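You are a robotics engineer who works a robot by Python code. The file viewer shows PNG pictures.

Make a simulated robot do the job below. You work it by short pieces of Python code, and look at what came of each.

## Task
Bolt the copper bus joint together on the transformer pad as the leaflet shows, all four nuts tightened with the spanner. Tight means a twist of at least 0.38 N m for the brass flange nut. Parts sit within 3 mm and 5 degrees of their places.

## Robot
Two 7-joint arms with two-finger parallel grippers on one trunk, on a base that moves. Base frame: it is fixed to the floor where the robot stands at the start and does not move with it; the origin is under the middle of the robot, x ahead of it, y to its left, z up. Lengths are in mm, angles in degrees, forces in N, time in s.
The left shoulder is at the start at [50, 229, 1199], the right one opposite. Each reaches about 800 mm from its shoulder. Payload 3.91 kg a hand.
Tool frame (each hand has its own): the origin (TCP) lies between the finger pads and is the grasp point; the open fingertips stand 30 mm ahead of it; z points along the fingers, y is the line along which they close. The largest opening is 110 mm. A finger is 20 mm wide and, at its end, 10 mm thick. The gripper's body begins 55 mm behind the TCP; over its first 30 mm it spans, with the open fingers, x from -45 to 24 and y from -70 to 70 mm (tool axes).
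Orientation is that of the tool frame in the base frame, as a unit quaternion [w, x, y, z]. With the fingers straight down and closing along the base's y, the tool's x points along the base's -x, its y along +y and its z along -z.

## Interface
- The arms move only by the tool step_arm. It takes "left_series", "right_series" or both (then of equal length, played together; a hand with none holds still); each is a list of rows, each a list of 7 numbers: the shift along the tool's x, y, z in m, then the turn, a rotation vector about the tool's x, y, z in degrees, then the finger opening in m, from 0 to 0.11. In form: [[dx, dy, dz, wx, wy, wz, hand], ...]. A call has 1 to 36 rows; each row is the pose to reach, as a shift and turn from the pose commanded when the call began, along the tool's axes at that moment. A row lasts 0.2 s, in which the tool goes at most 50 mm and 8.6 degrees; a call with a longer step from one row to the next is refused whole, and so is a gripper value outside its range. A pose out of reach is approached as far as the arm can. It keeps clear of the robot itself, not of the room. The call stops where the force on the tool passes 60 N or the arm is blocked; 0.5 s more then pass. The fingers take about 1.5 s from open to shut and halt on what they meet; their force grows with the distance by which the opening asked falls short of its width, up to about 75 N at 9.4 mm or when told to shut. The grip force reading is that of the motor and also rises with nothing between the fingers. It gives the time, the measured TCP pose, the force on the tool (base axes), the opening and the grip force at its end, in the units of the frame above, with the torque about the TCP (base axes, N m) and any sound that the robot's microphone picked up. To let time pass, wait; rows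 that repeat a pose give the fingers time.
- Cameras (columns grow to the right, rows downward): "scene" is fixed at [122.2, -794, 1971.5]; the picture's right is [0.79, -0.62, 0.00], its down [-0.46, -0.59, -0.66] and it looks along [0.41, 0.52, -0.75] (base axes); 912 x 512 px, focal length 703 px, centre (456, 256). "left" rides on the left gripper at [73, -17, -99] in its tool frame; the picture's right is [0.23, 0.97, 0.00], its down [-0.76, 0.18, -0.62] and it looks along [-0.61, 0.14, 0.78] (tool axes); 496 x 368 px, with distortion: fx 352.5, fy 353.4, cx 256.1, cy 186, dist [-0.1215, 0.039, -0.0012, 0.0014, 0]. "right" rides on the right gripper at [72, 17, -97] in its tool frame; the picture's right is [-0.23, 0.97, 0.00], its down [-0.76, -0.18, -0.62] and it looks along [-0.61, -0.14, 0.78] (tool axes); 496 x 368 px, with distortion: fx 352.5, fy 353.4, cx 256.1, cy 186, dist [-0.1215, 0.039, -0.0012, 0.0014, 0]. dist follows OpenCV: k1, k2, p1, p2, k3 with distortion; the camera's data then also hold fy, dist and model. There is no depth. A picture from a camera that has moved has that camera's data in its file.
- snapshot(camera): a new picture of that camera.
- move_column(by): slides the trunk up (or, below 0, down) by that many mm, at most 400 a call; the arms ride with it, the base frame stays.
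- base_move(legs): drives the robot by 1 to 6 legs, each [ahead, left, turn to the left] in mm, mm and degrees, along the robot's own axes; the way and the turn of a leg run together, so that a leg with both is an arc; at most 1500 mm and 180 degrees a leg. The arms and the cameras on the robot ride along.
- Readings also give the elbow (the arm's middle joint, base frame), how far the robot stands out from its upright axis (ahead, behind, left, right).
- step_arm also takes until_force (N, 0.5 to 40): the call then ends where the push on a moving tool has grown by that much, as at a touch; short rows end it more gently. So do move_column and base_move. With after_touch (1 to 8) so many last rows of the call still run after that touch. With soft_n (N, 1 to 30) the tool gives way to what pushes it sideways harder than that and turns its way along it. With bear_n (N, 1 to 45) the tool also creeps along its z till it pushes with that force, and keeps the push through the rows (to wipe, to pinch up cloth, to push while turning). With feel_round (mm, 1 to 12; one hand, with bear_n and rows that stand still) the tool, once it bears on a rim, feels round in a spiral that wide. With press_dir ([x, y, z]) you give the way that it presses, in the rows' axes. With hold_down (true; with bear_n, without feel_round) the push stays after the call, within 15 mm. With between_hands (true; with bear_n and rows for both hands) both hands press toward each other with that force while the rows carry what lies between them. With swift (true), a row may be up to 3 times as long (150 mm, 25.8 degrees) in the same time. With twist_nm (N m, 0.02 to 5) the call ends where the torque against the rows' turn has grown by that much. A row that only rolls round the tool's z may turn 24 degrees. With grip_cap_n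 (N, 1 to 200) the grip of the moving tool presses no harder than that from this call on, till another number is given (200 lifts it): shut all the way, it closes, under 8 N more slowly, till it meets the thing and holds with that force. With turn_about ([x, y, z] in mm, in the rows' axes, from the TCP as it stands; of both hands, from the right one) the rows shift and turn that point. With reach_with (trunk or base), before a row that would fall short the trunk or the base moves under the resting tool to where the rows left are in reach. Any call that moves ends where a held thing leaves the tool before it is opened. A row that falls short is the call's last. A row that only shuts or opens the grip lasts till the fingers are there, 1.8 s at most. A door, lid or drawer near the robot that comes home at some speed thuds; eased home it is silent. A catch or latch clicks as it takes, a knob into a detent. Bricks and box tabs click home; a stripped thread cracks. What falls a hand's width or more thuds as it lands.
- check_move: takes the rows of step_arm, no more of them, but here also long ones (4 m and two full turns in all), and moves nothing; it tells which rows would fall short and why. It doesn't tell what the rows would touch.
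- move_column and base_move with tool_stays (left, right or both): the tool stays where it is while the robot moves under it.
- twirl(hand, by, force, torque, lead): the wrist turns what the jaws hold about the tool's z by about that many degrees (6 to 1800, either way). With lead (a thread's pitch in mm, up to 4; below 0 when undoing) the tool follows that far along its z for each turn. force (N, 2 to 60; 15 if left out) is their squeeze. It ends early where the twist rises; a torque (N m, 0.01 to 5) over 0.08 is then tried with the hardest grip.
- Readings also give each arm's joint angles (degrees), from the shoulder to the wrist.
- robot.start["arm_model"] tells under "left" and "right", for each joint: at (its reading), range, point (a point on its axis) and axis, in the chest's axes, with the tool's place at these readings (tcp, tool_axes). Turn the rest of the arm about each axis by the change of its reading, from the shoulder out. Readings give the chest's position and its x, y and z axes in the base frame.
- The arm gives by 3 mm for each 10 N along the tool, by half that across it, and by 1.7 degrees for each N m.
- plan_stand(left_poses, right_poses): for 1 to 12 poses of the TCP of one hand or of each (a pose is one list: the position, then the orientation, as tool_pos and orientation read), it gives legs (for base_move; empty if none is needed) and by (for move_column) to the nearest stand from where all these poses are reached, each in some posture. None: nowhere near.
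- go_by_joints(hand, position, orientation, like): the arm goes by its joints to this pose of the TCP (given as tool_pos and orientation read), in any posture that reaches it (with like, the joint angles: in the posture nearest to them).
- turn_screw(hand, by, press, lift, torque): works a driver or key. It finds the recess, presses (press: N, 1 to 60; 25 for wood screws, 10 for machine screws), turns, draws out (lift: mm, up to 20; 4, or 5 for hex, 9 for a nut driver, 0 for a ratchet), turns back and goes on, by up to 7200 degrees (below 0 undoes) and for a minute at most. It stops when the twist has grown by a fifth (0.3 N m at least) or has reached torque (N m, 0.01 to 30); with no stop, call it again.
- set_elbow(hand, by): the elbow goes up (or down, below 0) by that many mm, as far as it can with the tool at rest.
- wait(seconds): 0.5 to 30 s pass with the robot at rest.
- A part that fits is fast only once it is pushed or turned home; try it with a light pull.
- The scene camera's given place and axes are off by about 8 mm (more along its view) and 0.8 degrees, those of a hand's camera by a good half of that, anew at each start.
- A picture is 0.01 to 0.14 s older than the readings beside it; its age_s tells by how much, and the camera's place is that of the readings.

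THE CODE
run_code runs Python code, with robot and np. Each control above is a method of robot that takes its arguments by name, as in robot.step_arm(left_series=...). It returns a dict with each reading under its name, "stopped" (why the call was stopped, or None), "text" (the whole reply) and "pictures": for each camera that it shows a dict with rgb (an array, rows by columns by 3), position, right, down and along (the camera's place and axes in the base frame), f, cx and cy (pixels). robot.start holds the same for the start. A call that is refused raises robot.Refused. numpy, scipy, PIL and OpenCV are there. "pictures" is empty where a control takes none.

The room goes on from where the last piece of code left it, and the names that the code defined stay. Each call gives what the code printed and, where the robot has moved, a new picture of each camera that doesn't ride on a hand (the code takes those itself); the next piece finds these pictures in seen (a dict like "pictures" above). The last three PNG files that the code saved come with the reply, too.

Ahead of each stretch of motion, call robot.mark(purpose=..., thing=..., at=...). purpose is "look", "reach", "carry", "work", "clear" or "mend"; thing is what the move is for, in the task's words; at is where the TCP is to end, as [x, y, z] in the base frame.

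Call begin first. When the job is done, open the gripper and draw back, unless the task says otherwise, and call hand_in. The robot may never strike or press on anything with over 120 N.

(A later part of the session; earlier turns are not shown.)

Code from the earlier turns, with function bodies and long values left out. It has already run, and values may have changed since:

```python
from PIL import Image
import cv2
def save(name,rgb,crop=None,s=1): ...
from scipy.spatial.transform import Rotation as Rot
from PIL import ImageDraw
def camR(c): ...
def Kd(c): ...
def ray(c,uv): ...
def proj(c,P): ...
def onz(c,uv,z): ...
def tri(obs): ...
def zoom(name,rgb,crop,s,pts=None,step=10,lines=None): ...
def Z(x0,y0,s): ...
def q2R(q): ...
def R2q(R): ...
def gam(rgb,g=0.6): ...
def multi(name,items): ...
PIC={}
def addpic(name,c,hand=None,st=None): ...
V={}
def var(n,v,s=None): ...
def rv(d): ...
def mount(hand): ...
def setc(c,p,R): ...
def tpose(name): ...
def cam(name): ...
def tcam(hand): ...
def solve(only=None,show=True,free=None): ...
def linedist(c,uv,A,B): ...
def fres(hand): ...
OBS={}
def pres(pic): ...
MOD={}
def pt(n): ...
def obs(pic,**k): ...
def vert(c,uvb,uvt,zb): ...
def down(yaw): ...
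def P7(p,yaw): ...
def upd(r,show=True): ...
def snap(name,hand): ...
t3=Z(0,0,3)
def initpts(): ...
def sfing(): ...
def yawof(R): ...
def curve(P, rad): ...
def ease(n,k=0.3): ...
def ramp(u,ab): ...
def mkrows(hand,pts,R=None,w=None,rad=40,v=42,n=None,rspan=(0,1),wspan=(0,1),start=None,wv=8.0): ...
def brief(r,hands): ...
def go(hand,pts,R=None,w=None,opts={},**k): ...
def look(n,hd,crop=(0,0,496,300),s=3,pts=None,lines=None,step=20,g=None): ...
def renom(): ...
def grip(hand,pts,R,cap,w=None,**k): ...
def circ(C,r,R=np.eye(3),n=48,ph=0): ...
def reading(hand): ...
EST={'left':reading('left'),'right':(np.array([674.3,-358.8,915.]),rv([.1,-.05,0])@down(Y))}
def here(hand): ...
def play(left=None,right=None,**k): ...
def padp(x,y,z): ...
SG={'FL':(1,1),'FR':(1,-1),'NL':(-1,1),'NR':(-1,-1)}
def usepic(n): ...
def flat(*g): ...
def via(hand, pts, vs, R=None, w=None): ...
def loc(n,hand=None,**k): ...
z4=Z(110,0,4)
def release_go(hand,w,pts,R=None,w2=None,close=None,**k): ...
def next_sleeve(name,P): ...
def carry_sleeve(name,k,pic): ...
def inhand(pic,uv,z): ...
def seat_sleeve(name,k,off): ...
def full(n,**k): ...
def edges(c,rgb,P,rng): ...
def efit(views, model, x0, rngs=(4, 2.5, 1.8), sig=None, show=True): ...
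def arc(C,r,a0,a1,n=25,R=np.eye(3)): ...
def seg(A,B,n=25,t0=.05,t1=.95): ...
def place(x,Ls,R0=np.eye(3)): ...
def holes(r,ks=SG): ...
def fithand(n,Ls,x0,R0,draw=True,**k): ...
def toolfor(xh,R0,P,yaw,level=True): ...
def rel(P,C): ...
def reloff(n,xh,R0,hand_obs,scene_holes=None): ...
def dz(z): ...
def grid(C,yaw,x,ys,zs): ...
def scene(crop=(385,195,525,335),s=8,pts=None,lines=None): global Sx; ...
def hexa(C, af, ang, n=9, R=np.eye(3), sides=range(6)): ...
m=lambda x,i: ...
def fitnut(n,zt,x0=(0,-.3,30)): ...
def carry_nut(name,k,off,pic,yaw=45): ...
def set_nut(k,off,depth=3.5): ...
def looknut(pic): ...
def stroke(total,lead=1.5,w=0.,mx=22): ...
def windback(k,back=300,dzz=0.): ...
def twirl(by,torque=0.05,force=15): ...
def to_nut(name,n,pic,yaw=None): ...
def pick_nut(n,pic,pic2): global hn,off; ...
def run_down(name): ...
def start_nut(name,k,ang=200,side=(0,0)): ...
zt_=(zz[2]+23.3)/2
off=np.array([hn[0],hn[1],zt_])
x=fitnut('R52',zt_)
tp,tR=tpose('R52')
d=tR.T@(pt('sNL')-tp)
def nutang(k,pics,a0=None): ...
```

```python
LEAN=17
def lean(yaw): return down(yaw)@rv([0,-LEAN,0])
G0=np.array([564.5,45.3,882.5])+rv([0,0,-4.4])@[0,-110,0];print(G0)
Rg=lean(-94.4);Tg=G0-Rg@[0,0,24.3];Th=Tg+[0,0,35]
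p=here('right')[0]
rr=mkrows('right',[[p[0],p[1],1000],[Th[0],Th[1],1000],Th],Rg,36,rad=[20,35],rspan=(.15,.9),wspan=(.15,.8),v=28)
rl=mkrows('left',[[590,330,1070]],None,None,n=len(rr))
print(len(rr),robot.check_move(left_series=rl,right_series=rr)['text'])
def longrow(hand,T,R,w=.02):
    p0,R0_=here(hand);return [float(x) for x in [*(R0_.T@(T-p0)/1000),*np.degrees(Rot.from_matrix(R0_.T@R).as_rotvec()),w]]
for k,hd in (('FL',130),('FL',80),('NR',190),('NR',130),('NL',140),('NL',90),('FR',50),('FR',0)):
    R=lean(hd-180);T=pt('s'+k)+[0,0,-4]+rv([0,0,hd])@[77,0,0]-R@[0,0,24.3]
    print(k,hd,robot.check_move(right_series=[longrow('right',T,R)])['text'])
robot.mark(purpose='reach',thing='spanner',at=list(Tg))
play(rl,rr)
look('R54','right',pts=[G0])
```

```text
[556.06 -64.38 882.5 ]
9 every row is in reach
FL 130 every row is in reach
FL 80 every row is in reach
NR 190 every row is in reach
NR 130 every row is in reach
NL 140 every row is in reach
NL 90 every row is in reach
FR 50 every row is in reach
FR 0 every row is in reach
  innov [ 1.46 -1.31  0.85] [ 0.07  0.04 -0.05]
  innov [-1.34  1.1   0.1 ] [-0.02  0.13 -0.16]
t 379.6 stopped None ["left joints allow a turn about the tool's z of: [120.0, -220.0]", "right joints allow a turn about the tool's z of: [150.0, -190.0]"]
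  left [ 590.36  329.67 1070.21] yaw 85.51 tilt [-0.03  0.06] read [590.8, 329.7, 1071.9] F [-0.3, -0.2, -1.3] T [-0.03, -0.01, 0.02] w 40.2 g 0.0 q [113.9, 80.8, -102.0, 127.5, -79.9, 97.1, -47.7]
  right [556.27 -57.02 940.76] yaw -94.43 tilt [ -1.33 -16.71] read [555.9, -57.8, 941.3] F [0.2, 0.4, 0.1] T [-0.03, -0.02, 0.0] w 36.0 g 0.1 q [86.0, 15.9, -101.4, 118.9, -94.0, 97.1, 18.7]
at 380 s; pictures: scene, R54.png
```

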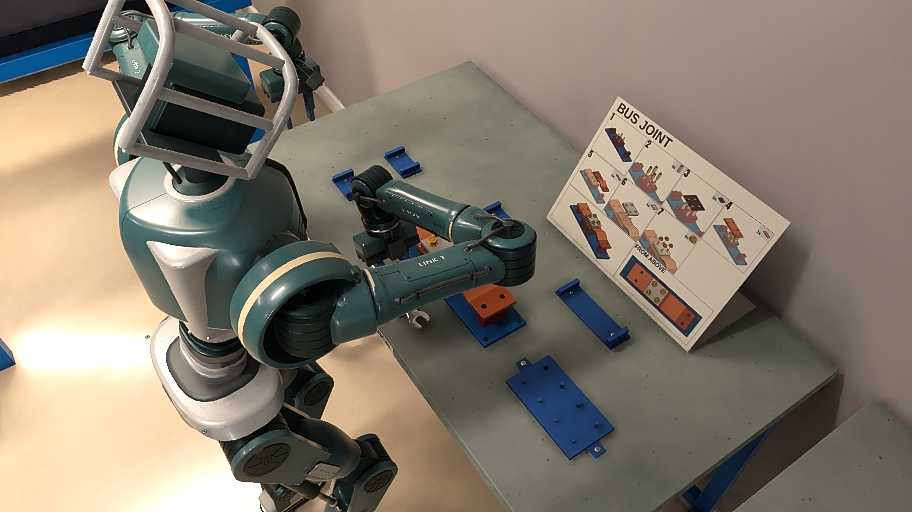

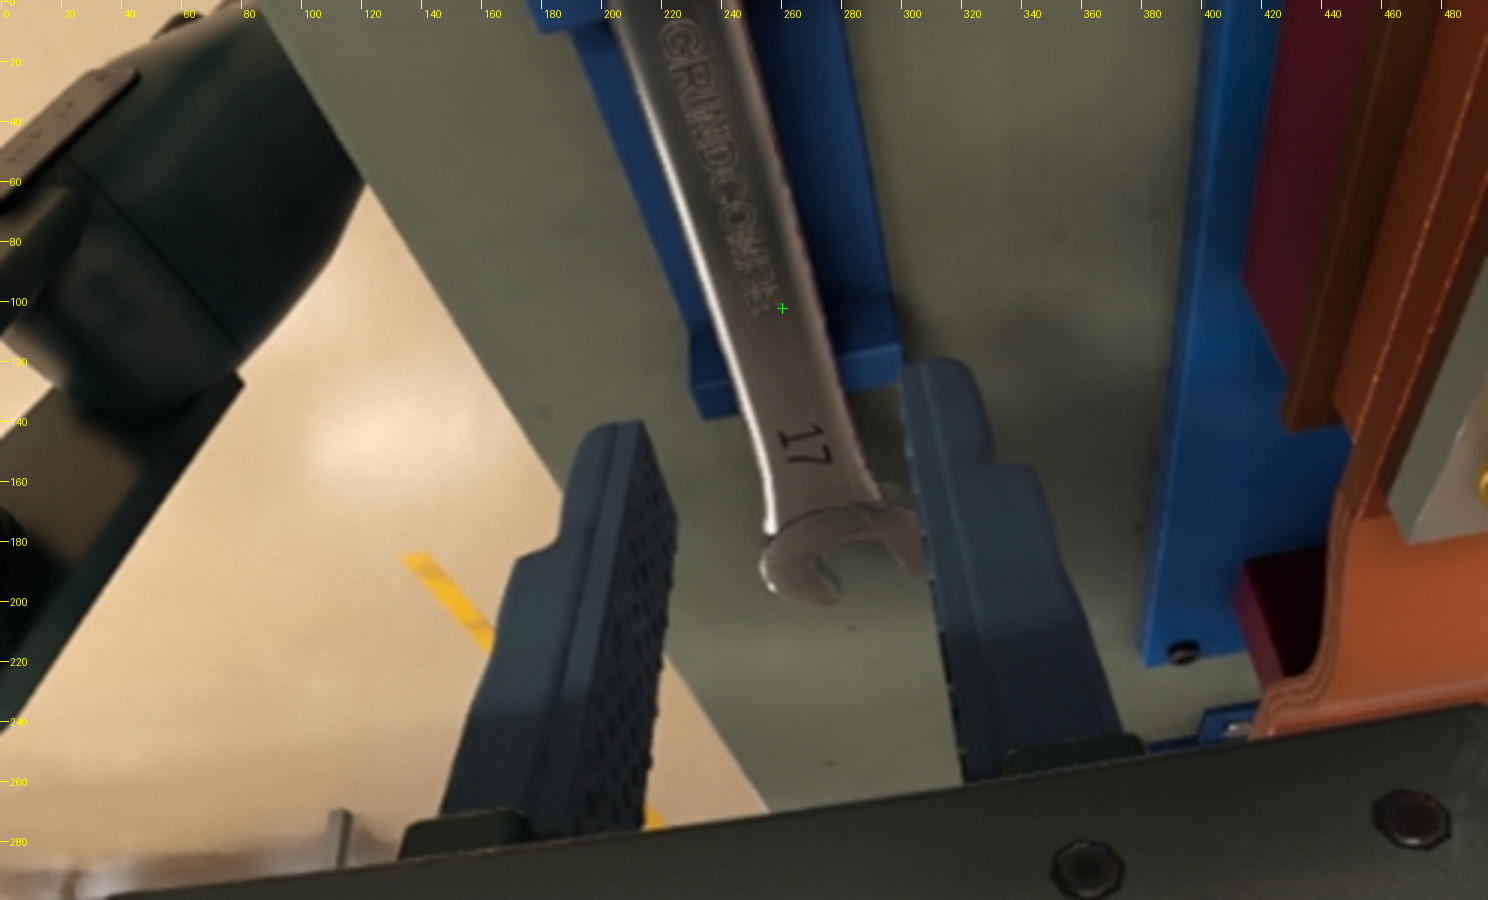

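```python
loc('R54','right',scr1=t3(1183,655),cNR=t3(1145,668),tc2=t3(1205,714))
loc('R26',sNR=z4(0,0) if False else t3(489,270),sFR=t3(889,176))
Ssp=np.mean([robot.snapshot(camera='scene')['pictures']['scene']['rgb'] for i in range(2)],0).astype(np.uint8)
multi('a.png',[(gam(PIC['R24']['rgb'],.7),(58,118,130,190),11),(gam(PIC['R26']['rgb'],.7),(35,150,107,222),11)])
multi('b.png',[(gam(PIC['R54']['rgb'],.6),(245,150,317,222),11),(gam(PIC['R46']['rgb'],.7),(105,215,177,287),11)])
multi('c.png',[(gam(PIC['R0']['rgb'],.8),(348,98,398,148),14),(gam(PIC['R53']['rgb'],.7),(120,205,192,277),11)])
```

```text
loc R54 [555.74 -54.71 940.86] yaw -94.57 [ -1.51 -16.82] e [ 0.79  0.68  0.26 -0.1  -0.   -0.08] rms px 15.75
loc R26 [ 676.53 -127.33  942.76] yaw -94.36 [0.13 0.08] e [ 0.4  -0.05 -0.09 -0.   -0.01 -0.04] rms px 0.10
at 380 s; pictures: a.png, b.png, c.png
```

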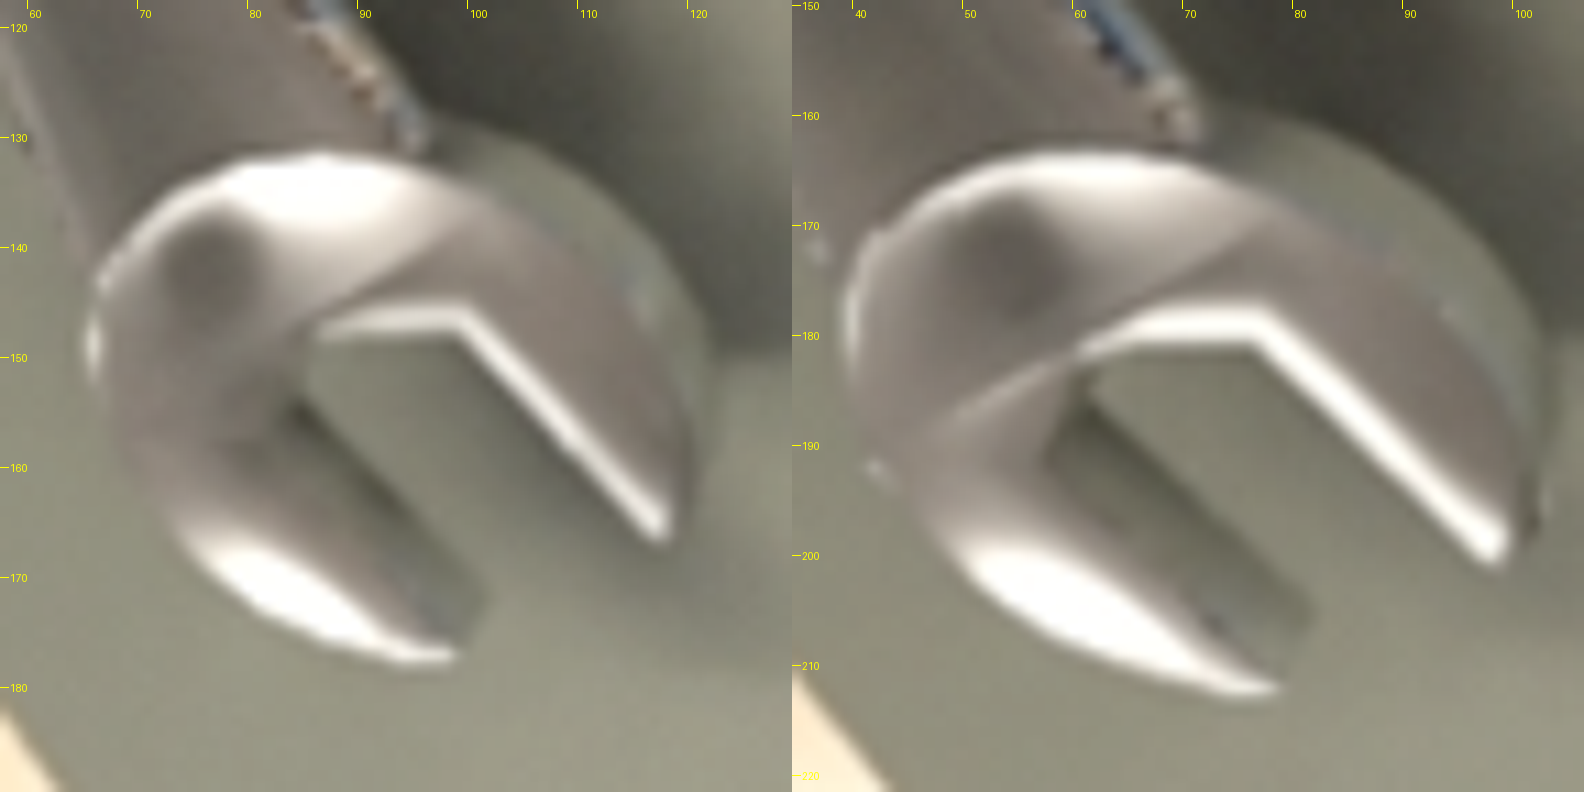

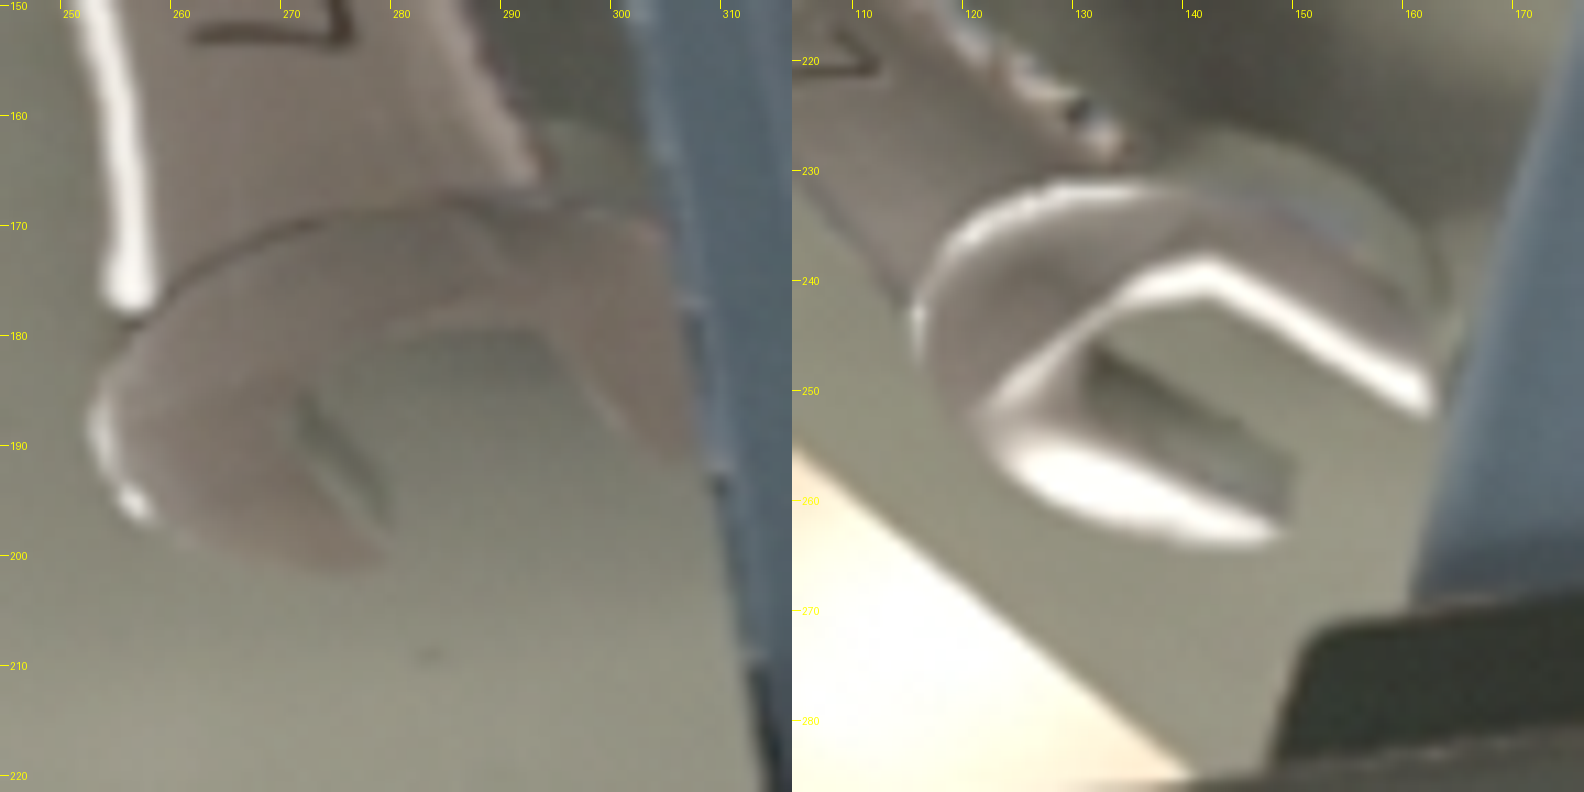

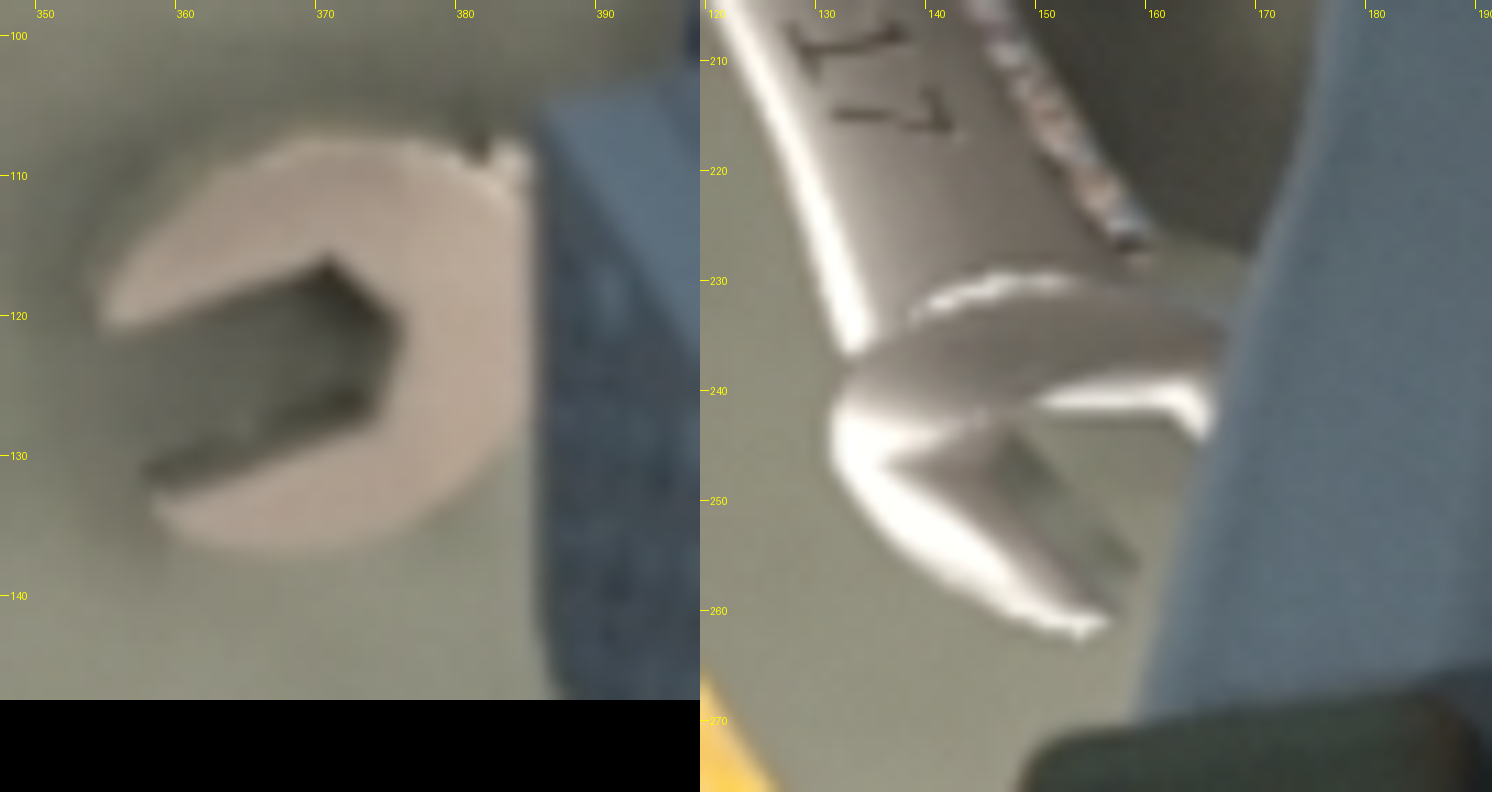

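```python
OBS['R54'].pop('tc2');V['e_R54']*=0
var('jaw',[551,-140,886,-79.4,8.8,13,7])
def jawp(u,v,dz=0):
    J=V['jaw'];return np.array([J[0],J[1],J[2]+dz])+rv([0,0,J[3]])@[u,v,0]
t30=np.tan(np.radians(30))
MOD.update(jA=lambda:jawp(V['jaw'][5],V['jaw'][4]),jB=lambda:jawp(-V['jaw'][4]*t30,V['jaw'][4]),jE=lambda:jawp(-2*V['jaw'][4]*t30,0),
  jC=lambda:jawp(-V['jaw'][4]*t30,-V['jaw'][4]),jD=lambda:jawp(V['jaw'][5],-V['jaw'][4]),jCb=lambda:jawp(-V['jaw'][4]*t30,-V['jaw'][4],-V['jaw'][6]),jDb=lambda:jawp(V['jaw'][5],-V['jaw'][4],-V['jaw'][6]))
def ob(n,z,**k): obs(n,**{a_:z(*v) for a_,v in k.items()})
ob('R24',Z(58,118,11),jA=(662,543),jB=(455,330),jE=(318,342),jD=(461,655),jDb=(490,597),jCb=(302,400))
ob('R26',Z(35-72,150,11),jA=(1494,563),jB=(1255,341),jD=(1284,687),jDb=(1316,606),jCb=(1088,400),jC=(1045,462))
ob('R54',Z(245,150,11),jB=(537,328),jA=(672,466),jD=(388,556),jDb=(392,505),jCb=(305,394),t7=(345,36))
ob('R46',Z(105-72,215,11),jB=(1205,292),jA=(1430,415),jD=(1287,530),jDb=(1299,463),jCb=(1098,342),t7=(872,66))
ob('R0',Z(348,98,14),jD=(103,333),jC=(329,255),jE=(405,326),jB=(376,424),jA=(151,499))
ob('R53',Z(120-700/11,205,11),jD=(1110,622),jDb=(1143,560),jB=(1175,410),jCb=(1012,425),t7=(948,130))
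obs('R20',ring=Z(5,30,7)(229,259));obs('R51',ring=Z(245-910/16,215,16)(1332,478))
initpts()
pics=['R24','R26','R54','R46','R0','R53','R20','R51']
solve(only=['o_'+p for p in pics+['S','L0']],free=['jaw','t7','ring']+['e_'+p for p in pics])
loc('R54','right')
J=V['jaw'];print('handle dir',np.degrees(np.arctan2(*(V['ring'][:2]-J[:2])[::-1])),np.linalg.norm(V['ring'][:2]-J[:2]))
c=cam('R54');zm=J[2]-J[6]/2
print([onz(c,t3(*u),zm) for u in ((607,20),(738,5),(712,320),(820,300))])
print('saddle',[onz(c,t3(*u),879.5) for u in ((692,384),(899,342),(702,420),(540,34))])
print('ring in',[onz(cam('R20'),Z(5,30,7)(*u),V['ring'][2])-V['ring'] for u in ((176,155),(228,152),(286,183),(327,233),(343,288),(128,182))])
```

```text
e_R0 [-0.83  0.11  0.89 -0.04 -0.03  0.02] +- [0.5  0.53 0.56 0.08 0.1  0.07]
ring [564.46  45.23 887.31] +- [0.31 0.3  0.48]
e_R20 [ 1.68  0.31 -1.13 -0.01 -0.12 -0.05] +- [0.78 0.45 0.87 0.13 0.14 0.13]
e_R24 [0.57 0.75 0.15 0.03 0.02 0.06] +- [0.16 0.18 0.45 0.12 0.1  0.08]
e_R26 [ 0.44 -0.08 -0.07 -0.06 -0.01  0.01] +- [0.12 0.14 0.34 0.12 0.1  0.08]
e_R46 [ 2.12 -0.47 -1.   -0.11 -0.05  0.06] +- [0.17 0.13 0.33 0.09 0.09 0.06]
e_R51 [ 1.76 -2.28  0.17  0.02  0.04  0.1 ] +- [0.16 0.14 0.33 0.11 0.12 0.08]
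e_R53 [-0.03  0.28 -0.72  0.01  0.04 -0.05] +- [0.11 0.27 0.34 0.11 0.1  0.08]
e_R54 [ 1.19 -0.18  0.13  0.04 -0.06  0.03] +- [0.35 0.61 0.48 0.11 0.12 0.11]
jaw [ 551.6  -140.13  884.24  -78.71    8.88   13.24    5.36] +- [0.22 0.23 0.26 0.39 0.1  0.16 0.22]
t7 [ 554.81 -104.18  883.46] +- [0.39 0.44 0.52]
{'o_S': 0.62, 'o_R0': 0.65, 'o_L0': 0.63, 'o_R24': 1.22, 'o_R46': 1.0, 'o_R51': 1.14, 'o_R53': 1.22, 'o_R54': 3.52, 'o_R26': 0.95, 'o_R20': 0.44}
loc R54 [556.14 -55.58 940.73] yaw -94.48 [ -1.42 -16.69] e [ 1.19 -0.18  0.13  0.04 -0.06  0.03] rms px 1.41
handle dir 86.03054006146036 185.80955526863065
[array([549.96,  -9.94, 881.56]), array([566.58, -13.72, 881.56]), array([545.2 , -63.8 , 881.56]), array([563.45, -65.85, 881.56])]
saddle [array([535.99, -78.89, 879.5 ]), array([573.82, -81.86, 879.5 ]), array([534.36, -88.6 , 879.5 ]), array([540.36,  -9.62, 879.5 ])]
ring in [array([1.14, 9.03, 0.  ]), array([5.68, 7.65, 0.  ]), array([8.89, 3.7 , 0.  ]), array([ 9.67, -1.16,  0.  ]), array([ 8.04, -5.72,  0.  ]), array([-4.46,  8.61,  0.  ])]
at 380 s; pictures: none, as the robot has not moved
```

```python
for p in ('R54','R24','R26','R53','R46'):print(p,dict(zip(OBS[p],(pres(p)*.4).round(1).tolist())))
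def jawlines(): 
    return [np.array([pt(k) for k in ('jA','jB','jE','jC','jD','jDb','jCb','jC')]),seg(V['jaw'][:3]-[0,0,1],[*V['ring'][:2],883.4],20,0,1)]
multi('a.png',[(gam(PIC[p]['rgb'],.7),cr,4,dict(step=20,lines=[proj(cam(p),l) for l in jawlines()])) for p,cr in (('R54',(170,0,330,230)),('R24',(0,0,140,200)),('R20',(0,20,160,240)))])
```

```text
R54 {'scr1': [0.5, 0.0], 'cNR': [-0.6, -0.1], 'jB': [0.8, 0.3], 'jA': [-0.9, 1.0], 'jD': [1.5, 0.6], 'jDb': [0.4, -1.2], 'jCb': [-3.3, -3.7], 't7': [0.0, 0.2]}
R24 {'sFR': [0.0, -0.5], 'sNR': [0.1, 0.5], 'jA': [-0.3, 0.1], 'jB': [0.7, 0.4], 'jE': [-1.0, -0.8], 'jD': [0.4, -0.5], 'jDb': [0.3, 0.4], 'jCb': [-0.2, 0.2]}
R26 {'sNR': [-0.1, -0.3], 'sFR': [0.1, 0.1], 'jA': [-0.2, 0.3], 'jB': [0.3, 0.1], 'jD': [-0.2, -1.2], 'jDb': [0.0, 0.6], 'jCb': [-0.1, 0.2], 'jC': [0.2, -0.1]}
R53 {'sNL': [0.1, -0.1], 'sFL': [-0.1, 0.2], 'sNR': [0.1, -0.2], 'sFR': [-0.1, -0.0], 'jD': [1.4, -0.1], 'jDb': [-0.2, 0.6], 'jB': [0.1, 0.1], 'jCb': [-1.2, -0.4], 't7': [-0.1, -0.1]}
R46 {'sFL': [0.1, -0.2], 'sFR': [-0.0, -0.2], 'sNL': [-0.1, 0.2], 'scr2': [-0.2, 0.3], 'jB': [0.8, 0.1], 'jA': [-0.8, -0.0], 'jD': [-0.1, -0.9], 'jDb': [0.2, 0.2], 'jCb': [0.3, 0.7], 't7': [0.1, -0.2]}
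at 380 s; pictures: a.png
```

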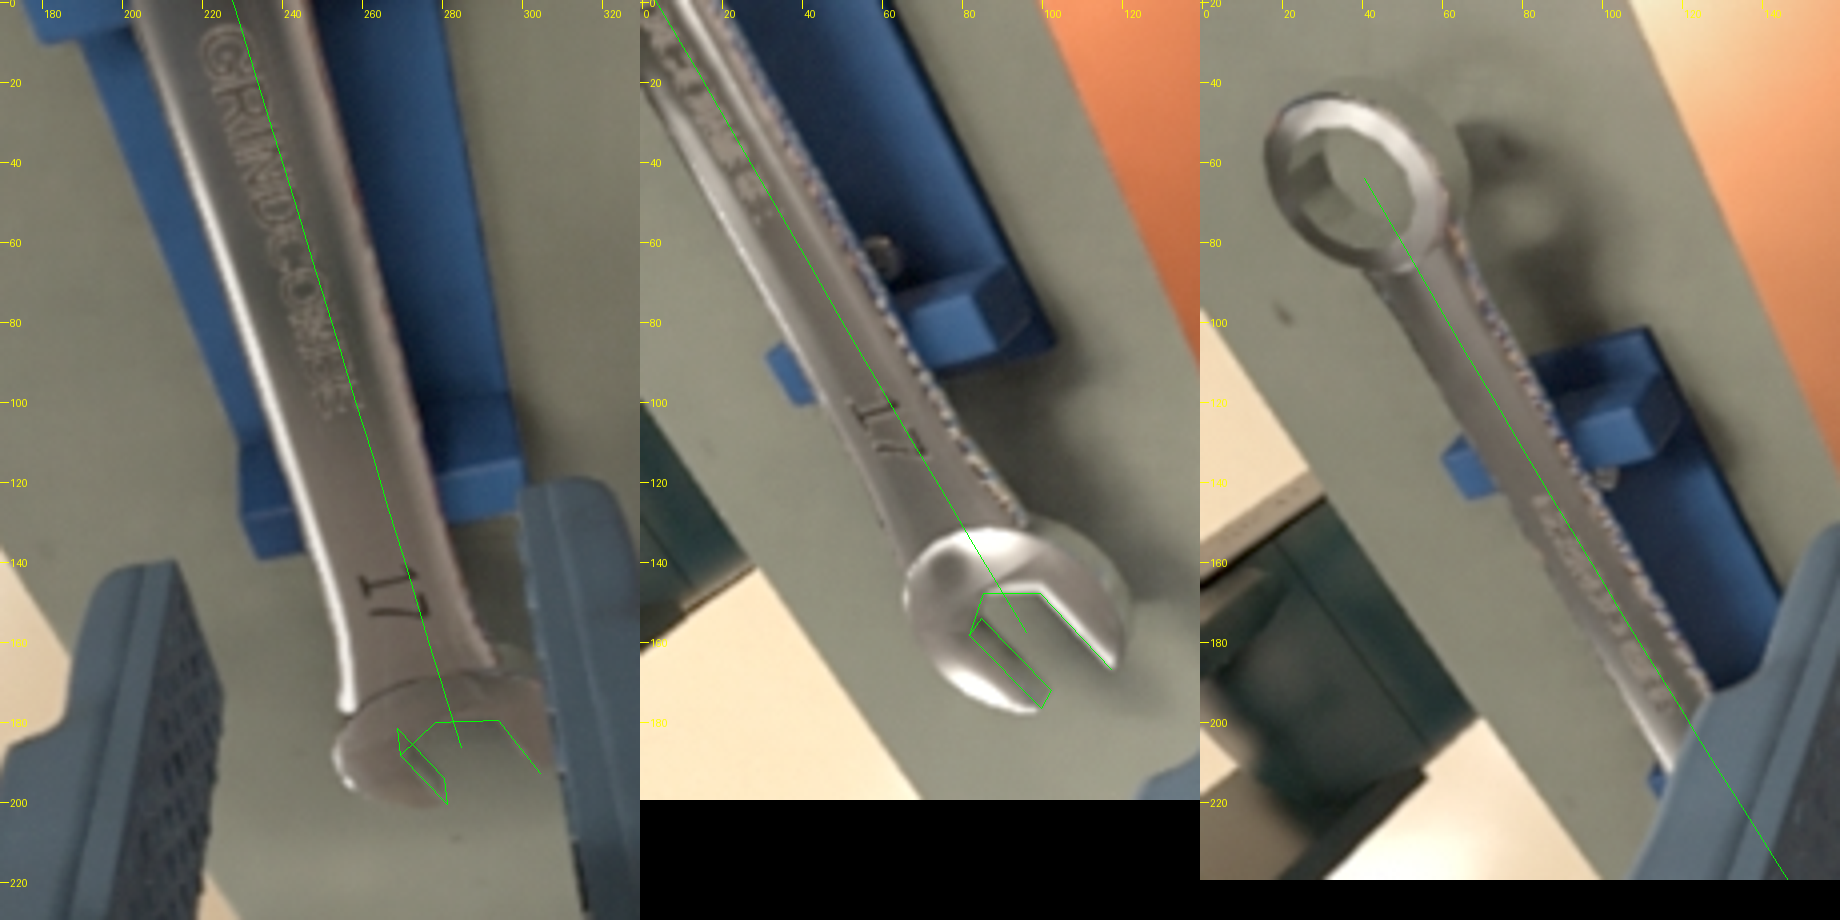

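```python
OBS['R54'].pop('jCb');OBS['R53'].pop('jCb')
solve(only=['o_'+p for p in pics+['S','L0']],free=['jaw','t7','ring']+['e_'+p for p in pics],show=False);print(V['jaw'],V['t7'])
loc('R54','right');c=cam('R54');J=V['jaw'];zm=881.6
E=[onz(c,t3(*u),zm) for u in ((607,20),(738,5),(712,320),(820,300))];A_=(E[0]+E[1])/2;B_=(E[2]+E[3])/2
G0=B_+(A_-B_)*(-63-B_[1])/(A_[1]-B_[1]);print(G0)
Rg=lean(-94.35);Tg=G0-Rg@[0,-.33,24.3]
grip('right',[Tg+[0,0,15],Tg],Rg,200,v=12,rad=8)
look('R55','right',pts=[G0,V['t7'],V['scr1'],V['cNR']],lines=jawlines()[:1],g=.75)
```

```text
[ 551.45 -140.16  884.2   -78.54    9.04   13.32    5.82] [ 555.04 -104.08  883.74]
loc R54 [556.28 -56.02 940.69] yaw -94.47 [ -1.47 -16.67] e [ 1.33 -0.63  0.09  0.05 -0.01  0.02] rms px 0.71
[554.6 -63.  881.6]
  innov [ 0.34 -1.11  1.92] [-0.07  0.05 -0.12]
t 381.6 stopped None ["right joints allow a turn about the tool's z of: [160.0, -190.0]"]
  right [555.55 -56.22 905.32] yaw -94.38 tilt [ -1.29 -16.72] read [555.6, -57.1, 907.3] F [0.0, 0.0, 2.5] T [-0.04, -0.04, 0.0] w 17.6 g 74.4 q [82.6, 15.3, -105.0, 116.7, -98.9, 94.5, 18.1]
at 382 s; pictures: scene, R55.png
```

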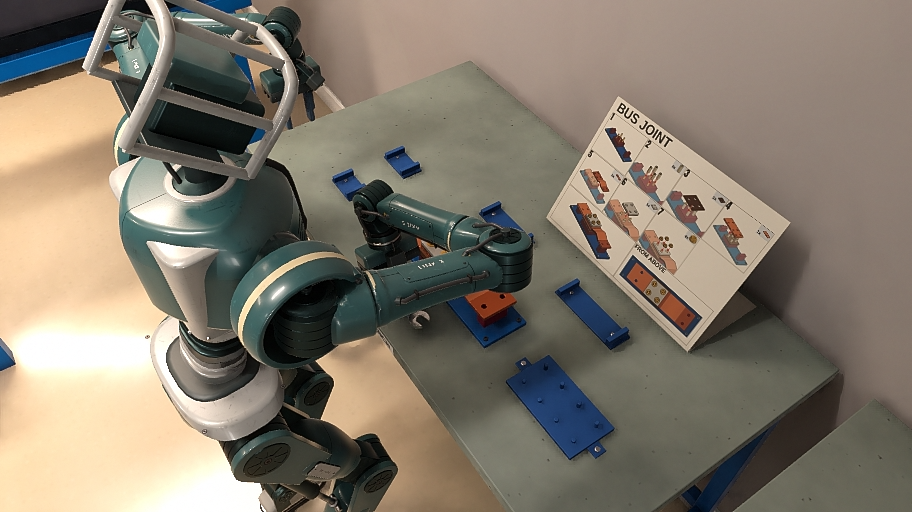

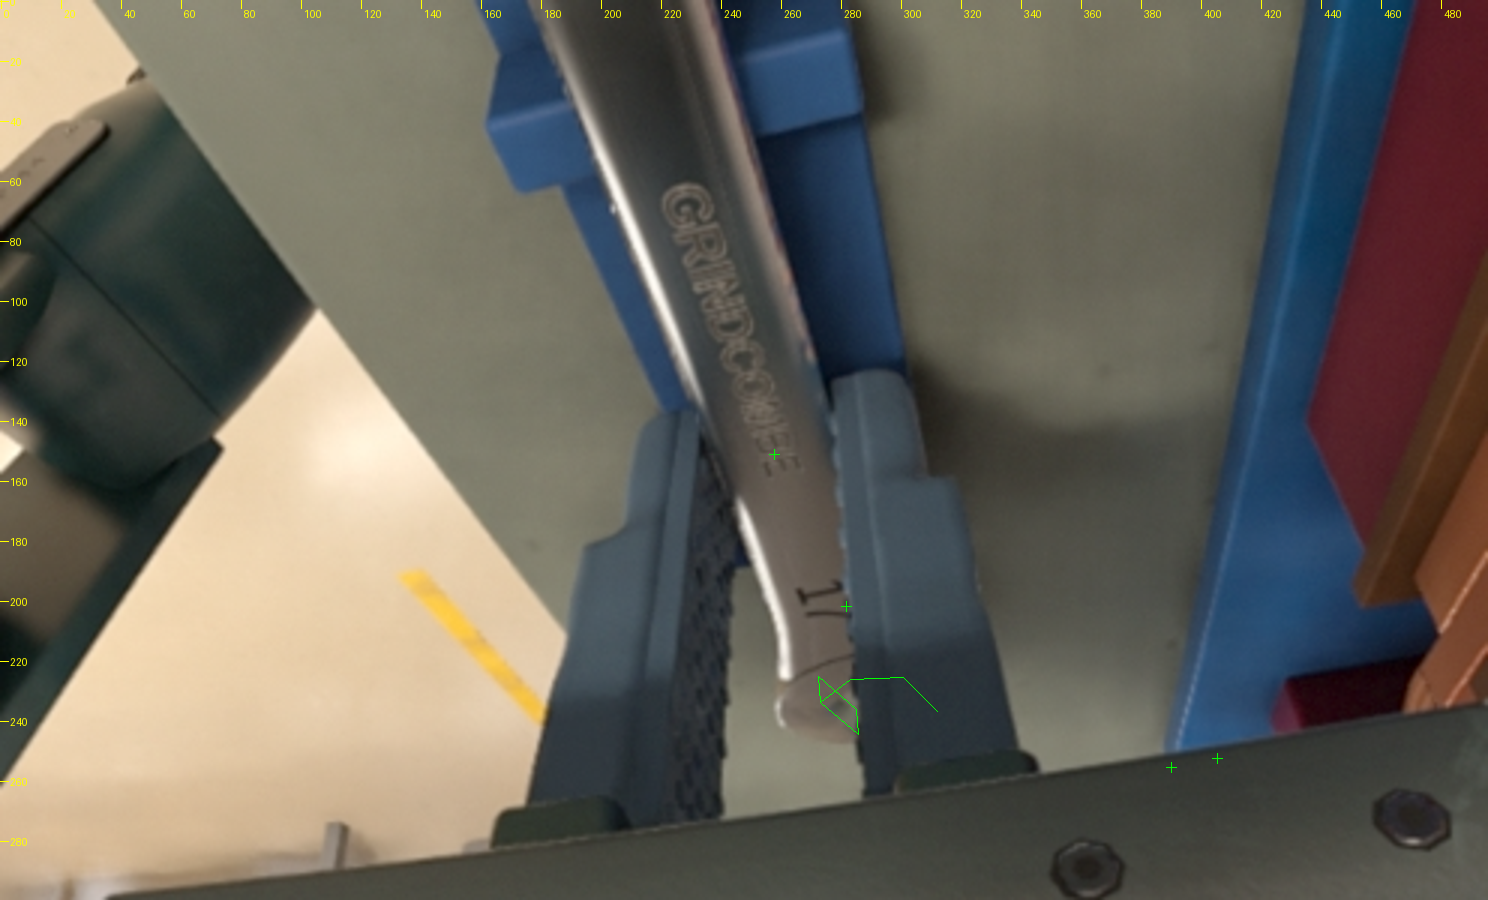

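```python
def ortho(p,C,yaw,ext,res=.125,c=None):
    c=cam(p) if c is None else c;u=np.arange(ext[0],ext[1],res);v=np.arange(ext[3],ext[2],-res);U,W_=np.meshgrid(u,v)
    R=rv([0,0,yaw]) if np.ndim(yaw)==0 else yaw
    P=np.array(C)+np.stack([U.ravel(),W_.ravel(),0*U.ravel()],1)@R.T
    uv=proj(c,P).astype(np.float32).reshape(*U.shape,2)
    return cv2.remap(c['rgb'],uv[...,0],uv[...,1],cv2.INTER_CUBIC)
MOD['bNR']=lambda:padp(-43.6,-47.5,902.7)
c=cam('R54');print(rel(onz(c,t3(1293,433),902.7),padp(0,0,902.7)))
var('bq',onz(c,t3(1293,433),902.7));var('sad1',onz(c,t3(540,34),879));var('oneL',onz(c,t3(779,435),883.7))
loc('R55',bq=t3(1366,608),sad1=t3(520,194))
o=[gam(ortho(p,[G0[0],G0[1],883.7],-4.35,(-25,25,-95,55)),.7) for p in ('R54','R55','R53','R26')]
im=Image.fromarray(np.hstack(o));d=ImageDraw.Draw(im)
for i in range(4):d.line([(200+400*i,0),(200+400*i,1200)],fill=(0,255,0))
for y_ in (-60,-40,0,40): d.line([(0,(55-y_)*8),(1600,(55-y_)*8)],fill=(0,255,0))
im.save('a.png')
```

```text
[-42.48 -48.8    0.  ]
loc R55 [556.09 -55.48 906.  ] yaw -94.26 [ -1.38 -16.75] e [ 0.18  1.54 -0.48  0.06  0.1   0.19] rms px 0.22
at 382 s; pictures: a.png
```

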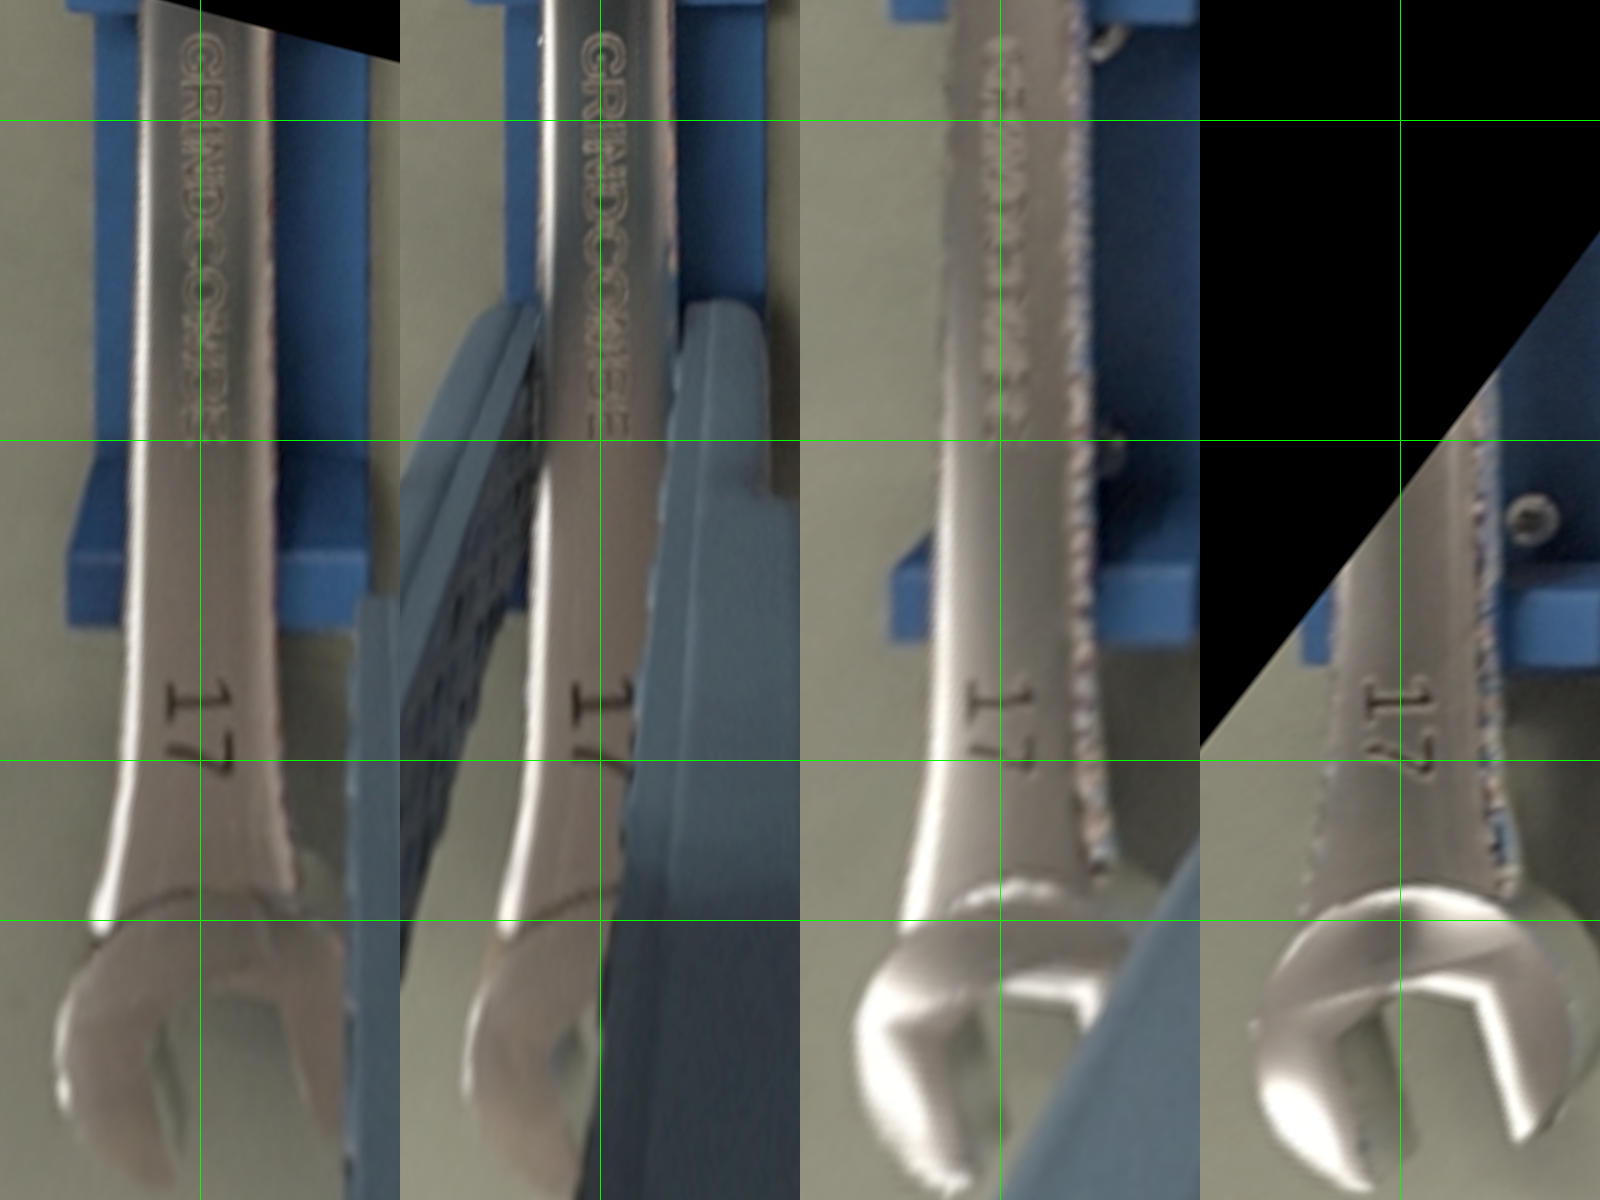

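```python
tp,tR=tpose('R55');J=V['jaw'];REST=(tp.copy(),tR.copy())
JT=tR.T@(np.array([J[0]+1.0,J[1]+.1,881.4])-tp);JR=tR.T@rv([0,0,-78.7]);print(JT)
def spose(P,phi):
    R=rv([0,0,phi])@JR.T;return np.array(P)-R@JT,R
def jawnow(pose=None):
    tp,tR=pose or here('right');R=tR@JR;return tp+tR@JT,np.degrees(np.arctan2(R[1,0],R[0,0]))
ZJ=939.9
def nutp(k,phi,back=0,up=0): 
    P=pt('s'+k).copy();P[2]=ZJ+up;return P-rv([0,0,phi])@[back,0,0]
PHI={'FL':-93.0,'NR':-1.0,'NL':-30.8,'FR':-170.1}
T,R=spose(nutp('FL',PHI['FL'],22,16),PHI['FL']);print(T,yawof(R))
EST['right']=(tp-[0,0,.7],tR)
robot.mark(purpose='carry',thing='spanner',at=list(T))
go('right',[[tp[0],tp[1],995],[T[0],T[1],995],T],R,rad=[45,14],rspan=(.2,.95),v=30)
def sjaw(pose=None):
    tp,tR=pose or (np.zeros(3),np.eye(3));g=8.9
    return np.array([[13.3,g,2.9],[-g*t30,g,2.9],[-2*g*t30,0,2.9],[-g*t30,-g,2.9],[13.3,-g,2.9],[13.3,-g,-2.9]])@(tR@JR).T+tp+tR@JT
ANG={'FL':57.0,'NR':29.0,'NL':59.2,'FR':39.9}
def looksp(pic,crop=(130,100,430,290),s=5):
    snap(pic,'right');usepic(pic);drawsp(pic,crop,s)
def drawsp(pic,crop=(130,100,430,290),s=5):
    c=cam(pic)
    zoom(pic+'.png',gam(c['rgb'],.8),crop,s,step=20,pts=proj(c,[pt('s'+k) for k in SG]+[pt('h%d'%i) for i in (1,2,3,4)]+[padp(38*s_[0],40*s_[1],933.2) for s_ in SG.values()]),lines=[proj(tcam('right'),sjaw())])
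looksp('R56')
```

```text
[-73.68   2.76  48.33]
[730.3   66.77 980.5 ] -108.55654032400923
  innov [-1.03 -2.97  0.35] [ 0.08 -0.32 -0.02]
t 384.8 stopped None ["right joints allow a turn about the tool's z of: [180.0, -160.0]"]
  right [730.05  66.03 980.59] yaw -108.58 tilt [ -5.4  -15.87] read [728.8, 63.6, 981.7] F [0.2, 0.4, -0.8] T [-0.03, 0.02, 0.0] w 17.6 g 75.3 q [90.6, -10.7, -98.8, 56.7, -86.0, 99.7, -4.2]
at 385 s; pictures: scene, R56.png
```

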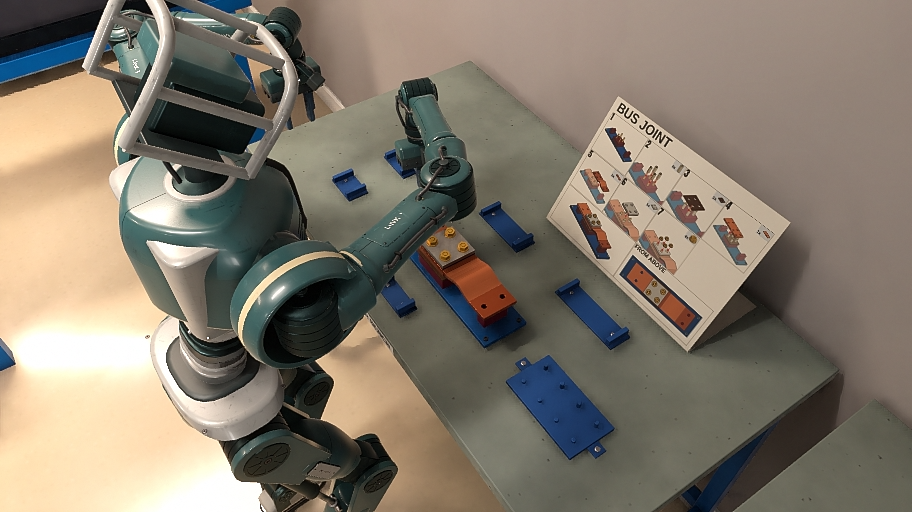

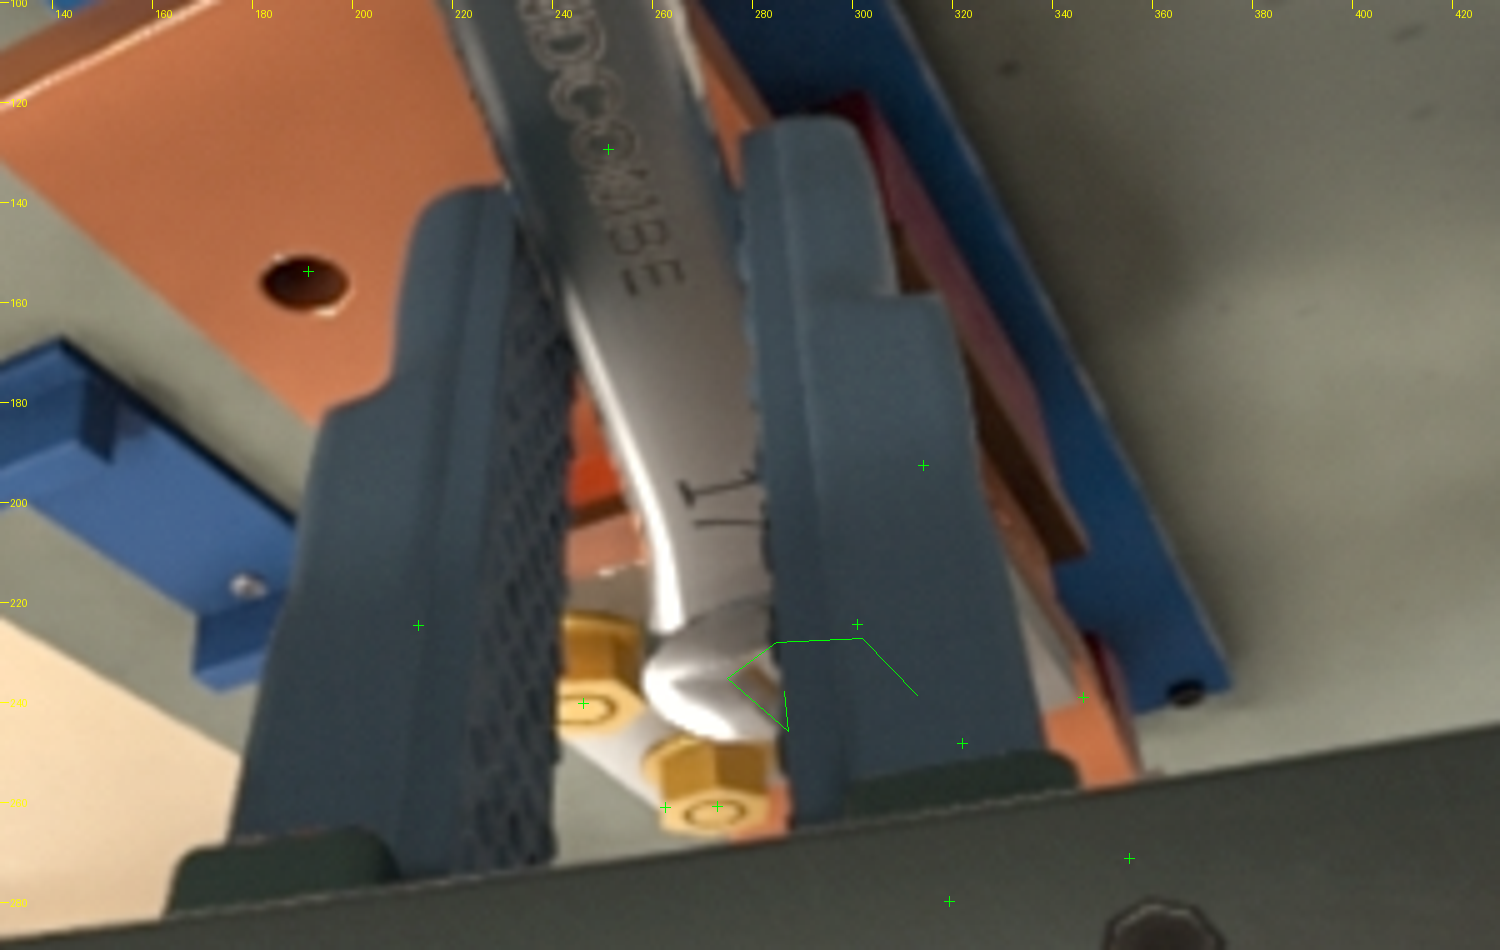

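```python
z5=Z(130,100,5)
loc('R56','right',h2=z5(305,286),sNL=z5(580,711),sNR=z5(714,813),scr2=z5(1186,694),cFR=z5(1234,689))
def jrel(k):
    P,ph=jawnow();print('jaw rel',rv([0,0,-ph])@(P-nutp(k,ph)),'phi %.2f'%ph)
jrel('FL')
def slide_on(k,back=22,end=0.8):
    ph=PHI[k];T1,R=spose(nutp(k,ph,back,2),ph);T2,_=spose(nutp(k,ph,back-2.5,0),ph);T3,_=spose(nutp(k,ph,15,0),ph);T4,_=spose(nutp(k,ph,end,0),ph)
    robot.mark(purpose='work',thing='spanner on the brass flange nut',at=list(T4))
    return play(right=via('right',[T1,T2,T3,T4],[5,3.5,1.6,2.8],R),until_force=5)
slide_on('FL')
looksp('R57');scene((415,195,485,265),12)
```

```text
loc R56 [730.67  64.8  979.77] yaw -108.66 [ -5.13 -15.9 ] e [ 1.16  0.89 -0.65 -0.04 -0.04 -0.  ] rms px 0.24
jaw rel [-20.05   0.62  15.12] phi -93.00
  innov [-2.23  0.41  1.15] [-0.23 -0.05 -0.  ]
t 387.8 stopped None ["right joints allow a turn about the tool's z of: [170.0, -160.0]"]
  right [728.64  45.7  964.79] yaw -108.57 tilt [ -5.46 -15.94] read [728.2, 46.0, 965.5] F [-0.4, 0.0, -2.4] T [0.01, -0.02, -0.01] w 17.6 g 75.3 q [89.4, -7.3, -99.9, 60.9, -86.7, 98.4, -3.3]
at 388 s; pictures: scene, R57.png, s.png
```

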